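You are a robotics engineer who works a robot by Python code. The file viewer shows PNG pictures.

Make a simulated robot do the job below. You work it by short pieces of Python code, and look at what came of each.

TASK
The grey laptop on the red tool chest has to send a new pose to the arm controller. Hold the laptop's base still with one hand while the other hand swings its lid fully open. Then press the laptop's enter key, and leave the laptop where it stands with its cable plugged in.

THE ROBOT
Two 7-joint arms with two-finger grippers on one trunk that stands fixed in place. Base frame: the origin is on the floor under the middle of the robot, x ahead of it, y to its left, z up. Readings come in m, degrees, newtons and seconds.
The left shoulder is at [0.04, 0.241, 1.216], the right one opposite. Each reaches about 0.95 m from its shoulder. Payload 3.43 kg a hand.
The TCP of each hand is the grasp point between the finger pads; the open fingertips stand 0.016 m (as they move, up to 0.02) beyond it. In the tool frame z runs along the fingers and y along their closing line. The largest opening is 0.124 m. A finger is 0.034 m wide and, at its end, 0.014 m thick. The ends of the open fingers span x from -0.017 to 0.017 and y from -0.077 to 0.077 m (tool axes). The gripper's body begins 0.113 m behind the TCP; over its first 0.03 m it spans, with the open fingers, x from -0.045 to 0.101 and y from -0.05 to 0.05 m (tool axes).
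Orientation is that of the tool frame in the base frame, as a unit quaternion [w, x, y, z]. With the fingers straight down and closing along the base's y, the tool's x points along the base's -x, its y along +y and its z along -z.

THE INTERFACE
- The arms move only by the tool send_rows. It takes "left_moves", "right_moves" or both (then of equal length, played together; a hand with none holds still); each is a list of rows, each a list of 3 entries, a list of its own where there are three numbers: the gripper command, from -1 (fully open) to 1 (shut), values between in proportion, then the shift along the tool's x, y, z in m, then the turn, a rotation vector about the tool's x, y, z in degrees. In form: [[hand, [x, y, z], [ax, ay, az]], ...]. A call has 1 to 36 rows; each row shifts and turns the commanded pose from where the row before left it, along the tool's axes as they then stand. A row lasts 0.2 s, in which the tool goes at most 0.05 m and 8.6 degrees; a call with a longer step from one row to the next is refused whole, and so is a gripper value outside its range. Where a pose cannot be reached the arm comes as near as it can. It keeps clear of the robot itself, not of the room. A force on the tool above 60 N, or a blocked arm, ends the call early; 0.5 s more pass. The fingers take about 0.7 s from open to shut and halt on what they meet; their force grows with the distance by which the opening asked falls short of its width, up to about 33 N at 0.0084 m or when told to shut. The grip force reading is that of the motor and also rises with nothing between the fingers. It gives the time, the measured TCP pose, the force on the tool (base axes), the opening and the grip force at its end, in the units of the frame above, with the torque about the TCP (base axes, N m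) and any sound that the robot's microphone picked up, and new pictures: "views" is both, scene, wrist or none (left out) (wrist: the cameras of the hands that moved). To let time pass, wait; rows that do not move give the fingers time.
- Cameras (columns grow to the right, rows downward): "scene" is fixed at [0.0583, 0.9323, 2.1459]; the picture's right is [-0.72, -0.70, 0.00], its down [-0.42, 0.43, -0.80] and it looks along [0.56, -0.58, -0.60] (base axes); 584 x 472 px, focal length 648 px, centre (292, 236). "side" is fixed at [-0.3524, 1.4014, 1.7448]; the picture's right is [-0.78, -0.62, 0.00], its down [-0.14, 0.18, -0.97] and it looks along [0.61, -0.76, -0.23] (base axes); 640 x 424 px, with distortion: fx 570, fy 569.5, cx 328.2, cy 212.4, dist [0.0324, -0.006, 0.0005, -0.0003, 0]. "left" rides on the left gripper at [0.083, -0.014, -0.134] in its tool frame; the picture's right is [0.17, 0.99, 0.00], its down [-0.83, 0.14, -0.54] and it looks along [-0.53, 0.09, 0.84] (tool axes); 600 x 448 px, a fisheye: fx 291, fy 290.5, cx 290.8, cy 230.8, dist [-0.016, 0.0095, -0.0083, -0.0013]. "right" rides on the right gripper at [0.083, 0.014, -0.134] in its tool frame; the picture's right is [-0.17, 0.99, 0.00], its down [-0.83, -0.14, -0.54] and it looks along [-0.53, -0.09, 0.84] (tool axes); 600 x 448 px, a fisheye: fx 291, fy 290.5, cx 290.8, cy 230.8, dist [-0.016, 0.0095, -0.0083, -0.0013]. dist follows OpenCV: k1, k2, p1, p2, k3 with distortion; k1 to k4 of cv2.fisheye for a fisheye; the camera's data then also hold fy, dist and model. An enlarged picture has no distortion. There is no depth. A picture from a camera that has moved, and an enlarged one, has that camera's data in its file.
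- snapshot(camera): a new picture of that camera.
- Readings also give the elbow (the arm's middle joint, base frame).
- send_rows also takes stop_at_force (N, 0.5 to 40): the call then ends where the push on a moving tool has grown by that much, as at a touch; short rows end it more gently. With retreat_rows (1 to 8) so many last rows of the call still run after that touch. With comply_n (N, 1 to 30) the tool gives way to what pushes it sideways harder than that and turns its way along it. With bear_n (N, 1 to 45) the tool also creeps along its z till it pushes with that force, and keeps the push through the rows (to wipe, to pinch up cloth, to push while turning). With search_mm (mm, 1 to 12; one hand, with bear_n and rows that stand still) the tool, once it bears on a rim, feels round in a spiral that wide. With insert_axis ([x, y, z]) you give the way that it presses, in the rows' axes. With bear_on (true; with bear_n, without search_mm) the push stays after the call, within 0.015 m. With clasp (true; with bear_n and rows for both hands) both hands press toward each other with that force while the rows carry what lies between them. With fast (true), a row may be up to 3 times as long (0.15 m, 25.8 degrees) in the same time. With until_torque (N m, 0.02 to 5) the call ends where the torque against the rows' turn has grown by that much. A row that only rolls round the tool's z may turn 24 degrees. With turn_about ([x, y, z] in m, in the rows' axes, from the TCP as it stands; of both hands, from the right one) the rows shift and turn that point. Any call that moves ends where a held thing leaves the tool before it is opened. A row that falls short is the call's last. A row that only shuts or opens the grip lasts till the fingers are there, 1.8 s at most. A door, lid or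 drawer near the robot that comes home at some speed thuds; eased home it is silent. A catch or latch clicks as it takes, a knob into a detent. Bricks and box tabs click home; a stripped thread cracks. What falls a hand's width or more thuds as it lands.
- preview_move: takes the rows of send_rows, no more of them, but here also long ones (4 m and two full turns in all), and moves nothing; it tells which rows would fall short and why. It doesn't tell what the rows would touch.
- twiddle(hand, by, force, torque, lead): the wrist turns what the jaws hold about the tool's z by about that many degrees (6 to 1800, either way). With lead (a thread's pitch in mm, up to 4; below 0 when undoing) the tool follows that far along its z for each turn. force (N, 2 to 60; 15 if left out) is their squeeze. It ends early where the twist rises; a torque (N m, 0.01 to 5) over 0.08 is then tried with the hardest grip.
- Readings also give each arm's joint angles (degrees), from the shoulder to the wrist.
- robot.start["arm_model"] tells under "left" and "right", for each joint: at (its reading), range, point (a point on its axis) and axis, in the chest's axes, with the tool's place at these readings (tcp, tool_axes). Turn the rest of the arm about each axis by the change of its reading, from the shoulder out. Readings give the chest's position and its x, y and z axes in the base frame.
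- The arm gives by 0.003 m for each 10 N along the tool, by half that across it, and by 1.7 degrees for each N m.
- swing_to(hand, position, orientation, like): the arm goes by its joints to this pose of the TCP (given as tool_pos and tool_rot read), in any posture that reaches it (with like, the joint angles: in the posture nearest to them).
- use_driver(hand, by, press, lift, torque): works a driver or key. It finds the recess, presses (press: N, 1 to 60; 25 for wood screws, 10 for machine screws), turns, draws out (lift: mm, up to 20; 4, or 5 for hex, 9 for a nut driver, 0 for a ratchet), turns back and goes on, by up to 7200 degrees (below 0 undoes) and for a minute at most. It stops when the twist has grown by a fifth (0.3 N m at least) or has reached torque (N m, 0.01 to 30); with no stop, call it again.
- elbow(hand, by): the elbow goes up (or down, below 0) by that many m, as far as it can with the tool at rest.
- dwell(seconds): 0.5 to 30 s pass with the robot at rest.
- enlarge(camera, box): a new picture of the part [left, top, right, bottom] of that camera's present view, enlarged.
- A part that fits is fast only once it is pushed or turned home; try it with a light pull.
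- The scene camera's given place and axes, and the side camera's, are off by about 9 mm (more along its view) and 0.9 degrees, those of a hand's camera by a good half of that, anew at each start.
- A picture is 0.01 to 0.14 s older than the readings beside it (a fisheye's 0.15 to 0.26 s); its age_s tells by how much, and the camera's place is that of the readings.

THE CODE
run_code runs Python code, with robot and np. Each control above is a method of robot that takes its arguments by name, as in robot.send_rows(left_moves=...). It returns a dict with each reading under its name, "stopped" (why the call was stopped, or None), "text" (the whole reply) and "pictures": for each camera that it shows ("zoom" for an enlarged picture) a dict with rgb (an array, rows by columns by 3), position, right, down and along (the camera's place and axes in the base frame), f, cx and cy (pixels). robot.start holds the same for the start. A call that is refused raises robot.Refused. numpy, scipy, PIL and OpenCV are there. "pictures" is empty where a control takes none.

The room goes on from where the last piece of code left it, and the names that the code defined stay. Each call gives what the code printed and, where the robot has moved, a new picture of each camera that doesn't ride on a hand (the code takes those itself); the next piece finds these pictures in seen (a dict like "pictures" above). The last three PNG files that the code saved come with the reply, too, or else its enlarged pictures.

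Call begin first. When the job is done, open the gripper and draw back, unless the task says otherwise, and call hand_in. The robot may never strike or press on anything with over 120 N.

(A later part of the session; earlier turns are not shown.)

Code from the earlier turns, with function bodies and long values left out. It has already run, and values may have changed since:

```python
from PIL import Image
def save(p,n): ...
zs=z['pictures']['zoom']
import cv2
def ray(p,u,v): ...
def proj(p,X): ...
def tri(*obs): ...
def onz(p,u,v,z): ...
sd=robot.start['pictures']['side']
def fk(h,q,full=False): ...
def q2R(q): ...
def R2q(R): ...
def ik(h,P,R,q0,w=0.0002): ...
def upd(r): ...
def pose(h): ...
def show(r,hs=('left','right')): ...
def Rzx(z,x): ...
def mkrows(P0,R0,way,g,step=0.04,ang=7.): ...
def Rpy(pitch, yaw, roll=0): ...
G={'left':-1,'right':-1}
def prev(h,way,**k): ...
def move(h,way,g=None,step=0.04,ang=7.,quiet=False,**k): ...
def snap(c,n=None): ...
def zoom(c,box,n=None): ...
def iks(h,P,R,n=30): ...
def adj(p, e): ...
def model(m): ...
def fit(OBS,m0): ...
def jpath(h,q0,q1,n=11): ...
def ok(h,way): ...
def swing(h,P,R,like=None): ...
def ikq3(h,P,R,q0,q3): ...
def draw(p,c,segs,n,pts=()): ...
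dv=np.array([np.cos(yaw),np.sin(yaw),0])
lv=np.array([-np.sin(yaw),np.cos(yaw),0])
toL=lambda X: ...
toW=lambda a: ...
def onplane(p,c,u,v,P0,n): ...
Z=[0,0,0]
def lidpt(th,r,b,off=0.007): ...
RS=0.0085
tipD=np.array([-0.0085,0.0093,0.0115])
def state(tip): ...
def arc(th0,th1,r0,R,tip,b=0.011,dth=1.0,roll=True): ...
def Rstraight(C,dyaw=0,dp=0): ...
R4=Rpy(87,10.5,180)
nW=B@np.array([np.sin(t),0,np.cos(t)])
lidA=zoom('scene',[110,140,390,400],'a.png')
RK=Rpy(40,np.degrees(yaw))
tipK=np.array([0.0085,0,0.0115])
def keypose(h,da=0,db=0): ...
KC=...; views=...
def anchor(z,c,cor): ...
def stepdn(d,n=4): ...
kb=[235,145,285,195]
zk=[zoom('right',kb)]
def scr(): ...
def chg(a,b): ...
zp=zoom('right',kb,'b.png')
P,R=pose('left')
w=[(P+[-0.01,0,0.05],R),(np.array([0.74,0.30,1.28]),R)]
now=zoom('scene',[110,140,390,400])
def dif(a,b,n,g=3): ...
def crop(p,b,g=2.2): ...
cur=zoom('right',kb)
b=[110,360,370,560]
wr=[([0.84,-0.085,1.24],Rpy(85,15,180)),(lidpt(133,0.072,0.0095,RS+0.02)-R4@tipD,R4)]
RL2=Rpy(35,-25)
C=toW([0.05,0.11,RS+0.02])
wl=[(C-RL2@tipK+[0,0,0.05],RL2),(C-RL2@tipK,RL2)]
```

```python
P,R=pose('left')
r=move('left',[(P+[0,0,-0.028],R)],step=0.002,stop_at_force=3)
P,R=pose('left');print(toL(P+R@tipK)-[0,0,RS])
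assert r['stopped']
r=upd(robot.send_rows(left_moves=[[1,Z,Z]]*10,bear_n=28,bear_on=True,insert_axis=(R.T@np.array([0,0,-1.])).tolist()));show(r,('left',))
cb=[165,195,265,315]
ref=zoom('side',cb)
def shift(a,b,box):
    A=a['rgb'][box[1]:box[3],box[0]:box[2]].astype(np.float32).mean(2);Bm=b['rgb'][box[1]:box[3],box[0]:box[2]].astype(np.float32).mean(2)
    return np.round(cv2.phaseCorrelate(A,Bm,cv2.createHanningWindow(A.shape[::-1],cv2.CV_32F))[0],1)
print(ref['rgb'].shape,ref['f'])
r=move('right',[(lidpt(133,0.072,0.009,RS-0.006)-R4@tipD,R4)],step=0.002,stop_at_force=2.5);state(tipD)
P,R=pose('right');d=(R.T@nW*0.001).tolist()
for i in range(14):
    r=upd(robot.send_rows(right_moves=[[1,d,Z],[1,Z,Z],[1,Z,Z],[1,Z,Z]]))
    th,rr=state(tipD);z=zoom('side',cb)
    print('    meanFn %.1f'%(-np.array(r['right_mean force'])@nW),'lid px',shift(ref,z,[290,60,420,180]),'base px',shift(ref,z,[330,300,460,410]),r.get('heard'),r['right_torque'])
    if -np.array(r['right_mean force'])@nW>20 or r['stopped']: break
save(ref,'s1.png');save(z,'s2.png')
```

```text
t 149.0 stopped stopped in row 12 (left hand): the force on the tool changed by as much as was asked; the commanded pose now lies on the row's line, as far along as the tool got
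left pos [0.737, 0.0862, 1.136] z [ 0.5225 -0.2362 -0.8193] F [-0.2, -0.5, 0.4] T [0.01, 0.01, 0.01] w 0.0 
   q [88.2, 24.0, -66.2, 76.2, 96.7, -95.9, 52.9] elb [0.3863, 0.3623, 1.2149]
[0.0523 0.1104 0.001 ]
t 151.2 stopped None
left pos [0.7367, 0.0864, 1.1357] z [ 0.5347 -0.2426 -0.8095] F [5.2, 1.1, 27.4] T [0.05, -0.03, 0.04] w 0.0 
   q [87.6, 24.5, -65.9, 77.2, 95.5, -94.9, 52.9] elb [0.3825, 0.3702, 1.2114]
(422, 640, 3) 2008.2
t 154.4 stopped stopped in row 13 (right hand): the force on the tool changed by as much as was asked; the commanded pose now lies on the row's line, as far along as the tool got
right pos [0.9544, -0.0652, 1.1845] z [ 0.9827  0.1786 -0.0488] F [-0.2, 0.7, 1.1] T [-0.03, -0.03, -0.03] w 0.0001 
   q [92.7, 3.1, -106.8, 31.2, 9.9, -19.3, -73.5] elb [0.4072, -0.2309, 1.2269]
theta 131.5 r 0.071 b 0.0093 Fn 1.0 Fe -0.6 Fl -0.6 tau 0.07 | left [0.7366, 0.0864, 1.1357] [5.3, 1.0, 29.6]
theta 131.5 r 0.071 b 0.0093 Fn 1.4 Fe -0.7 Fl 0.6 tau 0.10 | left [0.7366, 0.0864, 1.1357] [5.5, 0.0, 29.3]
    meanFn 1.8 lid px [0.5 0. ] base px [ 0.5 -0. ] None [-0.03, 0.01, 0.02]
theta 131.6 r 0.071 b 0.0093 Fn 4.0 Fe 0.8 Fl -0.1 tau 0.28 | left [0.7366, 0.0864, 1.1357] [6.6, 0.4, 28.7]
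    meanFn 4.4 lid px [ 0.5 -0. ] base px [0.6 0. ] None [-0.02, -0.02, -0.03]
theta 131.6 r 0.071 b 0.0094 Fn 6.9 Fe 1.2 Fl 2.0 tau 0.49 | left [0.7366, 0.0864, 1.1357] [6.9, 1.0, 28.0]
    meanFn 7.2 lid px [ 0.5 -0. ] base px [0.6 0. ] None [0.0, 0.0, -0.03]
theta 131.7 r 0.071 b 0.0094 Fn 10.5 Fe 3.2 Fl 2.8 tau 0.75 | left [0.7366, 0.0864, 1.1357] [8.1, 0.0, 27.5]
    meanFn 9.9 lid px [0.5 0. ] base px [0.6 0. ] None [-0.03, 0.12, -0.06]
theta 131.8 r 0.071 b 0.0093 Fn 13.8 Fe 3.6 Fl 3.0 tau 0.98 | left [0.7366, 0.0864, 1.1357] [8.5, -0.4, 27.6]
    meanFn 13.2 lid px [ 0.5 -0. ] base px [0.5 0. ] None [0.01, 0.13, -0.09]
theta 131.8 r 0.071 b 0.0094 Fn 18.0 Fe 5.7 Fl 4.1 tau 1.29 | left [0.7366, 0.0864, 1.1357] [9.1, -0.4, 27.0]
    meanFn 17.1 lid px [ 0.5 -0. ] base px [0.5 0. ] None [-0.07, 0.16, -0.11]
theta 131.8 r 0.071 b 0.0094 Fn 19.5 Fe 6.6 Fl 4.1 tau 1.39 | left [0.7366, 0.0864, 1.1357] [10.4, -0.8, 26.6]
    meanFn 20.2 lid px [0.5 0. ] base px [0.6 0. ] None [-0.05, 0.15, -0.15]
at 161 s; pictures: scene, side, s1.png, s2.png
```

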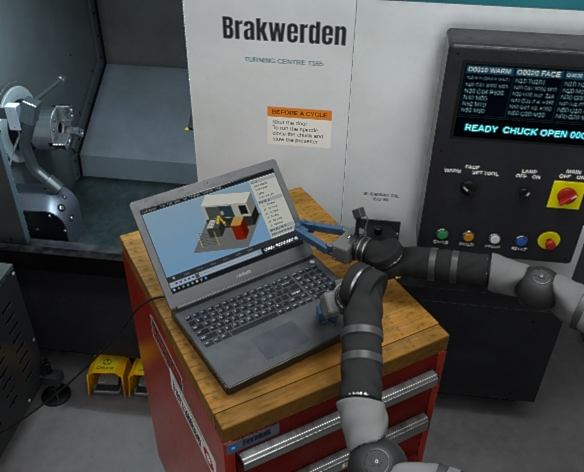

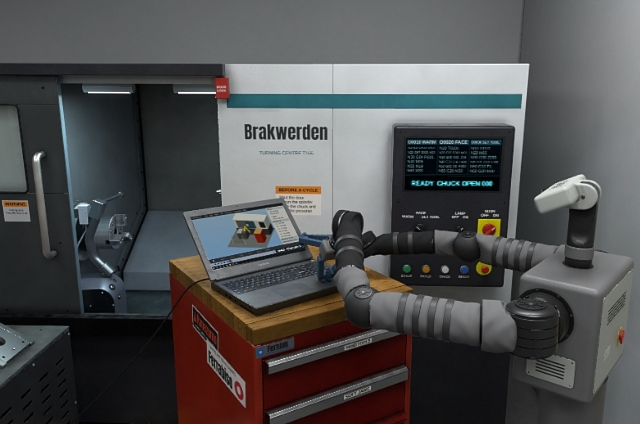

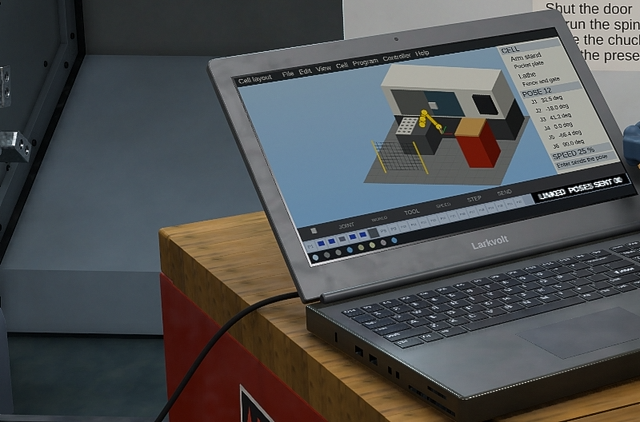

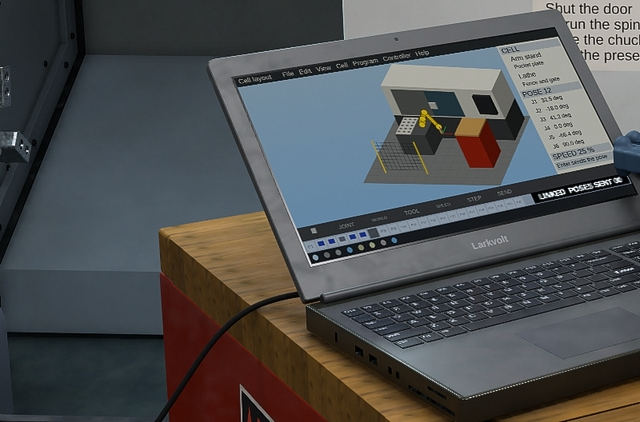

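```python
P,R=pose('right')
r=move('right',[(P-nW*0.012,R)],step=0.003)
r=move('right',[(P-nW*0.012-0.03*R[:,2]+[0,0,0.02],R)],step=0.01)
wr=[([0.84,-0.095,1.24],Rpy(85,15,180)),([0.76,-0.11,1.23],Rpy(75,45,180))]
if ok('right',wr):
    r=move('right',wr,step=0.02,ang=5)
    P,R=pose('left')
    r=move('left',[(P+[0,0,0.05],R)],step=0.008)
    r=upd(robot.send_rows(right_moves=[[-1,Z,Z]]));G['right']=-1
    wl=[(keypose(0.04,0.006,-0.001),RK)]
    if ok('left',wl+[(keypose(-0.005,0.006,-0.001),RK)]):
        r=move('left',wl,step=0.015)
        r=move('left',[(keypose(0.008,0.006,-0.001),RK)],step=0.005)
        v3=views();save(v3[0],'a.png');save(v3[1],'b.png')
```

```text
t 162.9 stopped None
right pos [0.9547, -0.0636, 1.1858] z [ 0.9828  0.1771 -0.0517] F [-0.4, -0.3, -0.3] T [0.01, 0.01, 0.02] w 0.0001 
   q [93.1, 3.9, -106.7, 33.1, 10.7, -20.5, -73.7] elb [0.4092, -0.237, 1.2253]
t 164.4 stopped None
right pos [0.917, -0.0689, 1.2141] z [ 0.9827  0.1786 -0.0488] F [0.1, -0.4, -0.2] T [-0.01, 0.02, 0.0] w 0.0001 
   q [98.0, 13.6, -105.8, 54.6, 17.1, -33.5, -73.4] elb [0.4001, -0.2977, 1.2571]
every row is in reach
t 167.3 stopped None
right pos [0.7594, -0.1105, 1.2306] z [ 0.6836  0.6815 -0.2613] F [-0.2, -1.1, 0.1] T [0.03, 0.02, -0.04] w 0.0001 
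   q [123.1, 36.4, -130.9, 84.4, 24.0, 11.8, -93.5] elb [0.3105, -0.4389, 1.3647]
t 169.1 stopped None
left pos [0.7364, 0.0865, 1.1698] z [ 0.5217 -0.2385 -0.8191] F [-0.7, 0.7, 0.0] T [0.0, 0.04, -0.02] w 0.0 
   q [91.3, 22.8, -65.5, 73.7, 99.7, -98.8, 53.1] elb [0.3883, 0.3567, 1.2354]
every row is in reach
t 173.3 stopped None
left pos [0.8557, 0.0694, 1.177] z [ 0.6233 -0.1541 -0.7667] F [-0.5, 0.0, 0.3] T [0.04, 0.0, 0.01] w 0.0 
   q [96.7, 0.9, -64.3, 28.2, 85.1, -81.5, 36.0] elb [0.403, 0.2187, 1.2709]
t 175.2 stopped None
left pos [0.8574, 0.0684, 1.1444] z [ 0.6249 -0.1444 -0.7672] F [0.4, -0.6, -0.6] T [0.03, 0.01, -0.01] w 0.0 
   q [93.6, 2.3, -65.3, 32.0, 82.7, -79.7, 37.6] elb [0.4061, 0.2285, 1.2517]
tip [ 0.0067 -0.0015  0.0074]
at 175 s; pictures: scene, side, a.png, b.png
```

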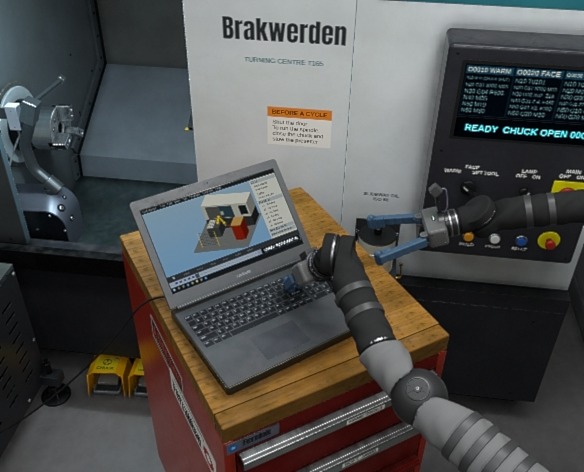

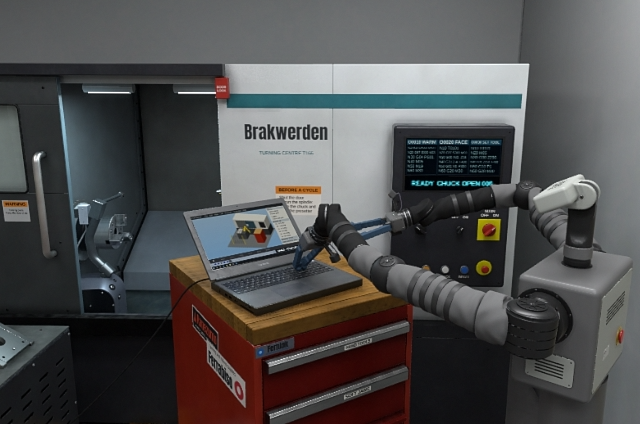

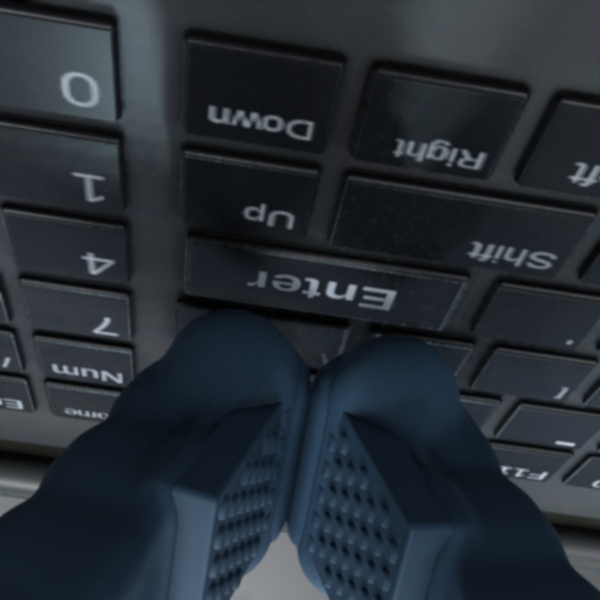

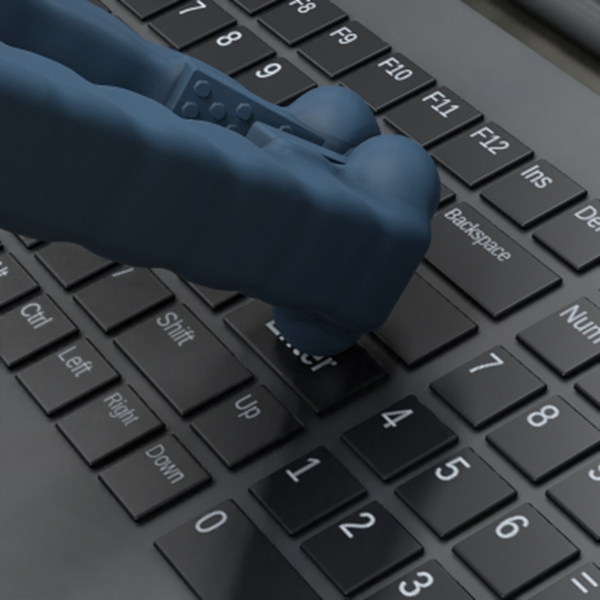

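```python
ql=anchor(v3[0],'left',[(189,236),(467,276),(441,331),(184,294)])
qr=anchor(v3[1],'right',[(224,320),(295,282),(388,373),(317,413)])
X,e=tri((ql,236,370),(qr,321,308));o,d=ray(ql,397,396);Y=o+d*(X[2]-o[2])/d[2]
off=toL((X+Y)/2)-KC-[0,0,RS];print(off,e)
assert np.abs(off[:2]).max()<0.004
P,R=pose('left');dn=R.T@np.array([0,0,-1.])
rows=[[1,(R.T@(-off[0]*dv-off[1]*lv)).tolist(),Z],[1,(0.002*dn).tolist(),Z]]+[[1,(0.0012*dn).tolist(),Z]]*11+[[1,(-0.010*dn).tolist(),Z],[1,(-0.015*dn).tolist(),Z]]
r=upd(robot.send_rows(left_moves=rows,stop_at_force=10,retreat_rows=2));print([l for l in r['text'].split('\n') if 'heard' in l or 'touch' in l or 'stop' in l])
P,R=pose('left');print(toL(P+R@tipK)-KC-[0,0,RS])
zoom('right',[300,70,420,170],'a.png')
r=upd(robot.dwell(seconds=5))
zoom('scene',[220,200,320,280],'b.png')
```

```text
left key seen at [0.0076 0.0017 0.    ] [array([-0.0086, -0.0193]), array([-0.0087,  0.0193]), array([0.0088, 0.0197]), array([ 0.0085, -0.0197])]
right key seen at [0.0008 0.0049 0.    ] [array([-0.008 ,  0.0192]), array([0.0082, 0.019 ]), array([ 0.0076, -0.0191]), array([-0.0079, -0.019 ])]
[0.0027 0.001  0.0049] [0.0001, 0.0001]
['a touch in row 14; it went on from row 15', 'heard: click', 'stops so far: 1']
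[ 0.0044 -0.0026  0.0128]
at 184 s; pictures: scene, side, a.png, b.png
```

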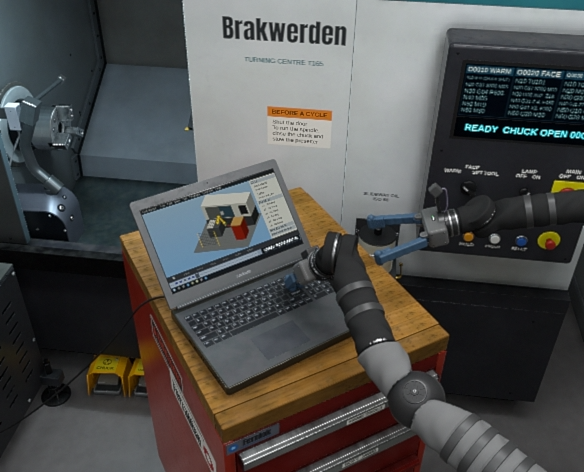

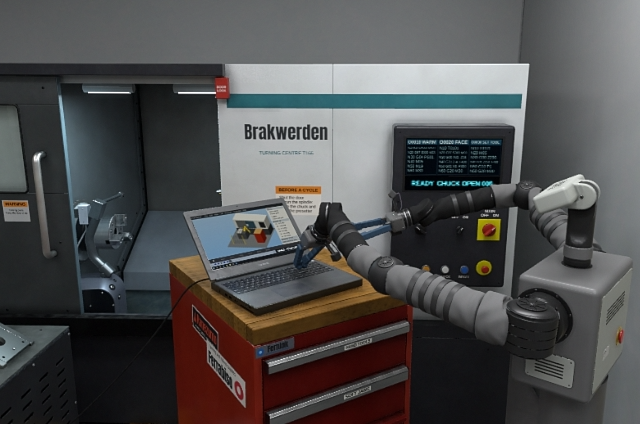

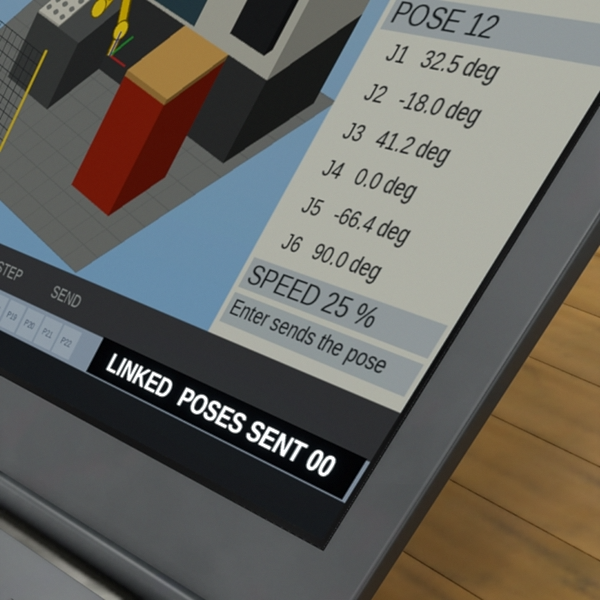

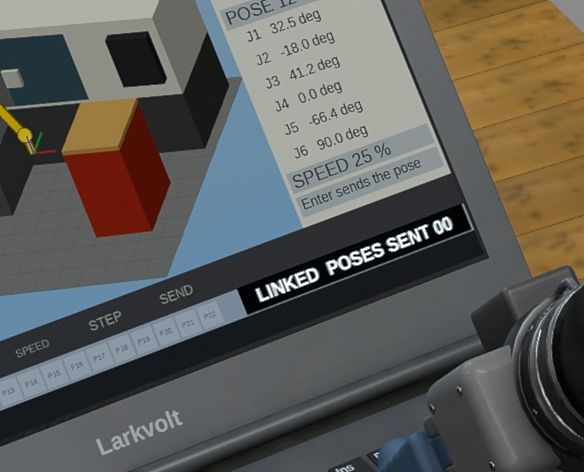

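```python
P,R=pose('left')
wl=[(P+[-0.01,0,0.05],R),(np.array([0.72,0.22,1.28]),R),(np.array([0.58,0.45,1.36]),Rpy(50,0))]
if ok('left',wl):
    r=move('left',wl[:1],step=0.012);r=move('left',wl[1:],step=0.03)
    r=upd(robot.send_rows(left_moves=[[-1,Z,Z]]));G['left']=-1
wr=[([0.60,-0.12,1.33],Rpy(75,25,180))]
if ok('right',wr): r=move('right',wr,step=0.025)
r=upd(robot.dwell(seconds=3));show(r)
zf=zoom('scene',[140,210,420,420])
print('base shift px',shift(zs,zf,[440,200,520,280]),shift(zs,zf,[150,350,230,420]))
fin=zoom('scene',[110,140,390,400],'a.png');print('lid shift px',shift(lidA,fin,[200,30,350,130]))
zoom('side',[60,190,390,424],'b.png')
zoom('scene',[220,200,340,310],'c.png')
```

```text
every row is in reach
t 185.6 stopped None
left pos [0.8466, 0.069, 1.2007] z [ 0.6297 -0.1423 -0.7637] F [1.1, 1.2, 0.7] T [-0.01, 0.01, 0.0] w 0.0 
   q [97.6, 2.3, -62.4, 32.9, 84.4, -86.0, 39.9] elb [0.4023, 0.2301, 1.2781]
t 189.6 stopped None
left pos [0.5789, 0.449, 1.3607] z [ 0.7649 -0.0045 -0.6441] F [-0.2, 0.3, 0.4] T [-0.01, -0.02, 0.02] w 0.0 
   q [102.4, 66.6, -52.9, 97.4, 114.5, -114.5, 63.5] elb [0.2, 0.5668, 1.2722]
every row is in reach
t 192.9 stopped None
right pos [0.6007, -0.1188, 1.3303] z [ 0.875   0.4108 -0.2563] F [0.3, 0.3, 0.2] T [-0.02, 0.01, -0.02] w 0.1239 
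   q [149.9, 46.1, -130.0, 123.0, 56.7, -38.3, -82.0] elb [0.1918, -0.4913, 1.442]
t 195.9 stopped None
left pos [0.5787, 0.4494, 1.3608] z [ 0.7649 -0.0045 -0.6441] F [-0.6, 0.4, -0.3] T [0.02, 0.01, -0.01] w 0.1237 
   q [102.5, 66.6, -53.0, 97.3, 114.5, -114.6, 63.5] elb [0.2006, 0.5686, 1.27]
right pos [0.6008, -0.1186, 1.3303] z [ 0.875   0.4108 -0.2563] F [0.9, -0.6, -0.2] T [0.0, -0.01, -0.02] w 0.1239 
   q [149.9, 46.1, -130.0, 123.0, 56.7, -38.2, -82.2] elb [0.1918, -0.4913, 1.442]
base shift px [-0.1 -0.6] [14.1 -6.9]
lid shift px [-0.  0.]
at 196 s; pictures: scene, side, a.png, b.png, c.png
```

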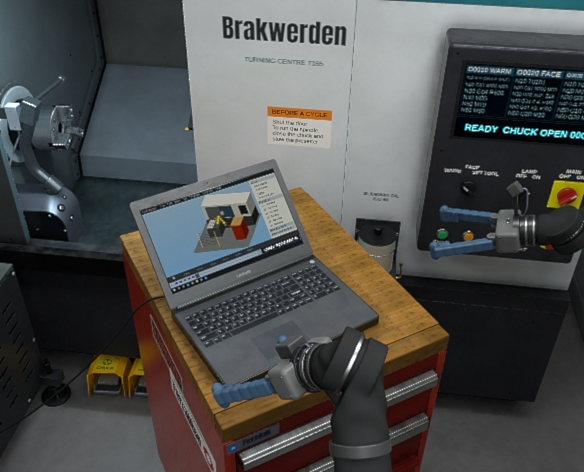

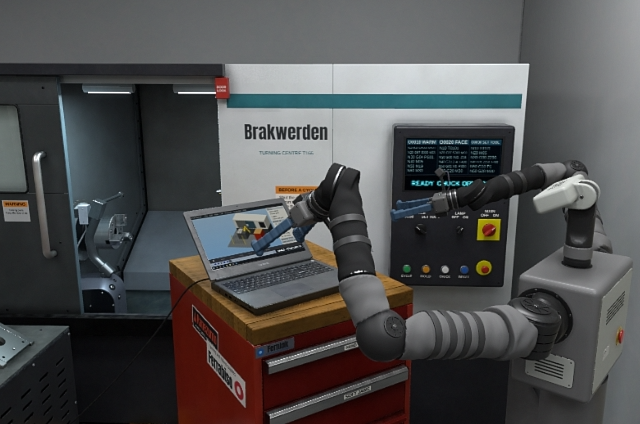

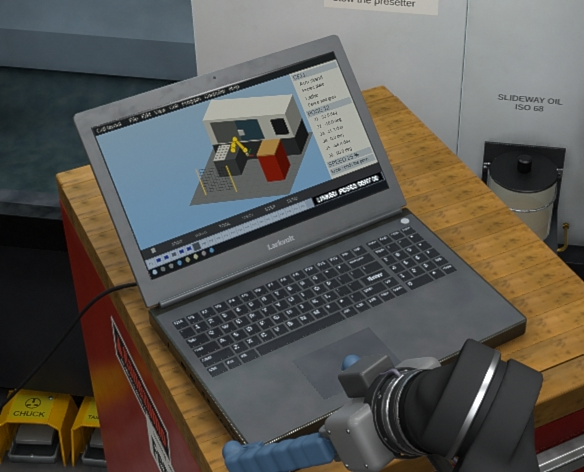

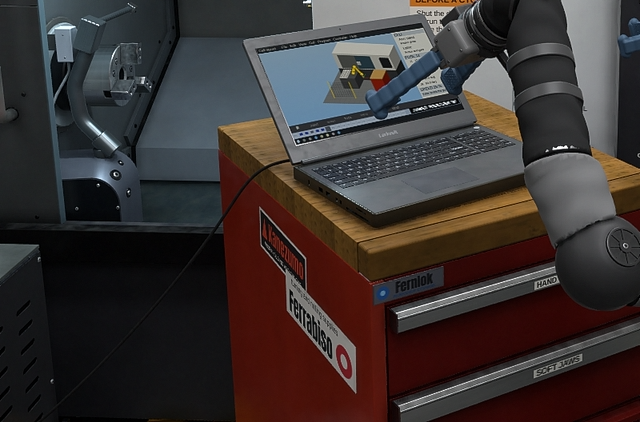

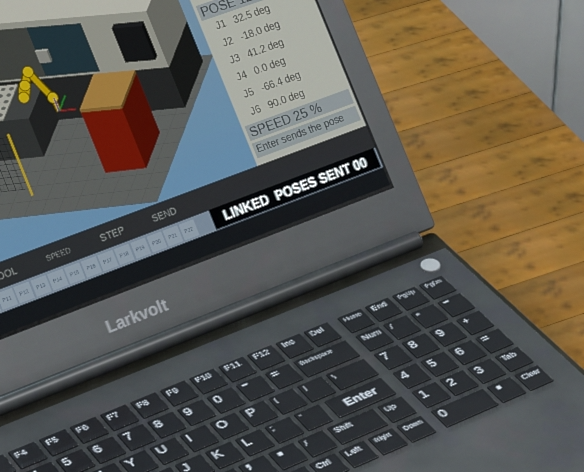

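Request:
hand_in()

```text
Handed in.
```

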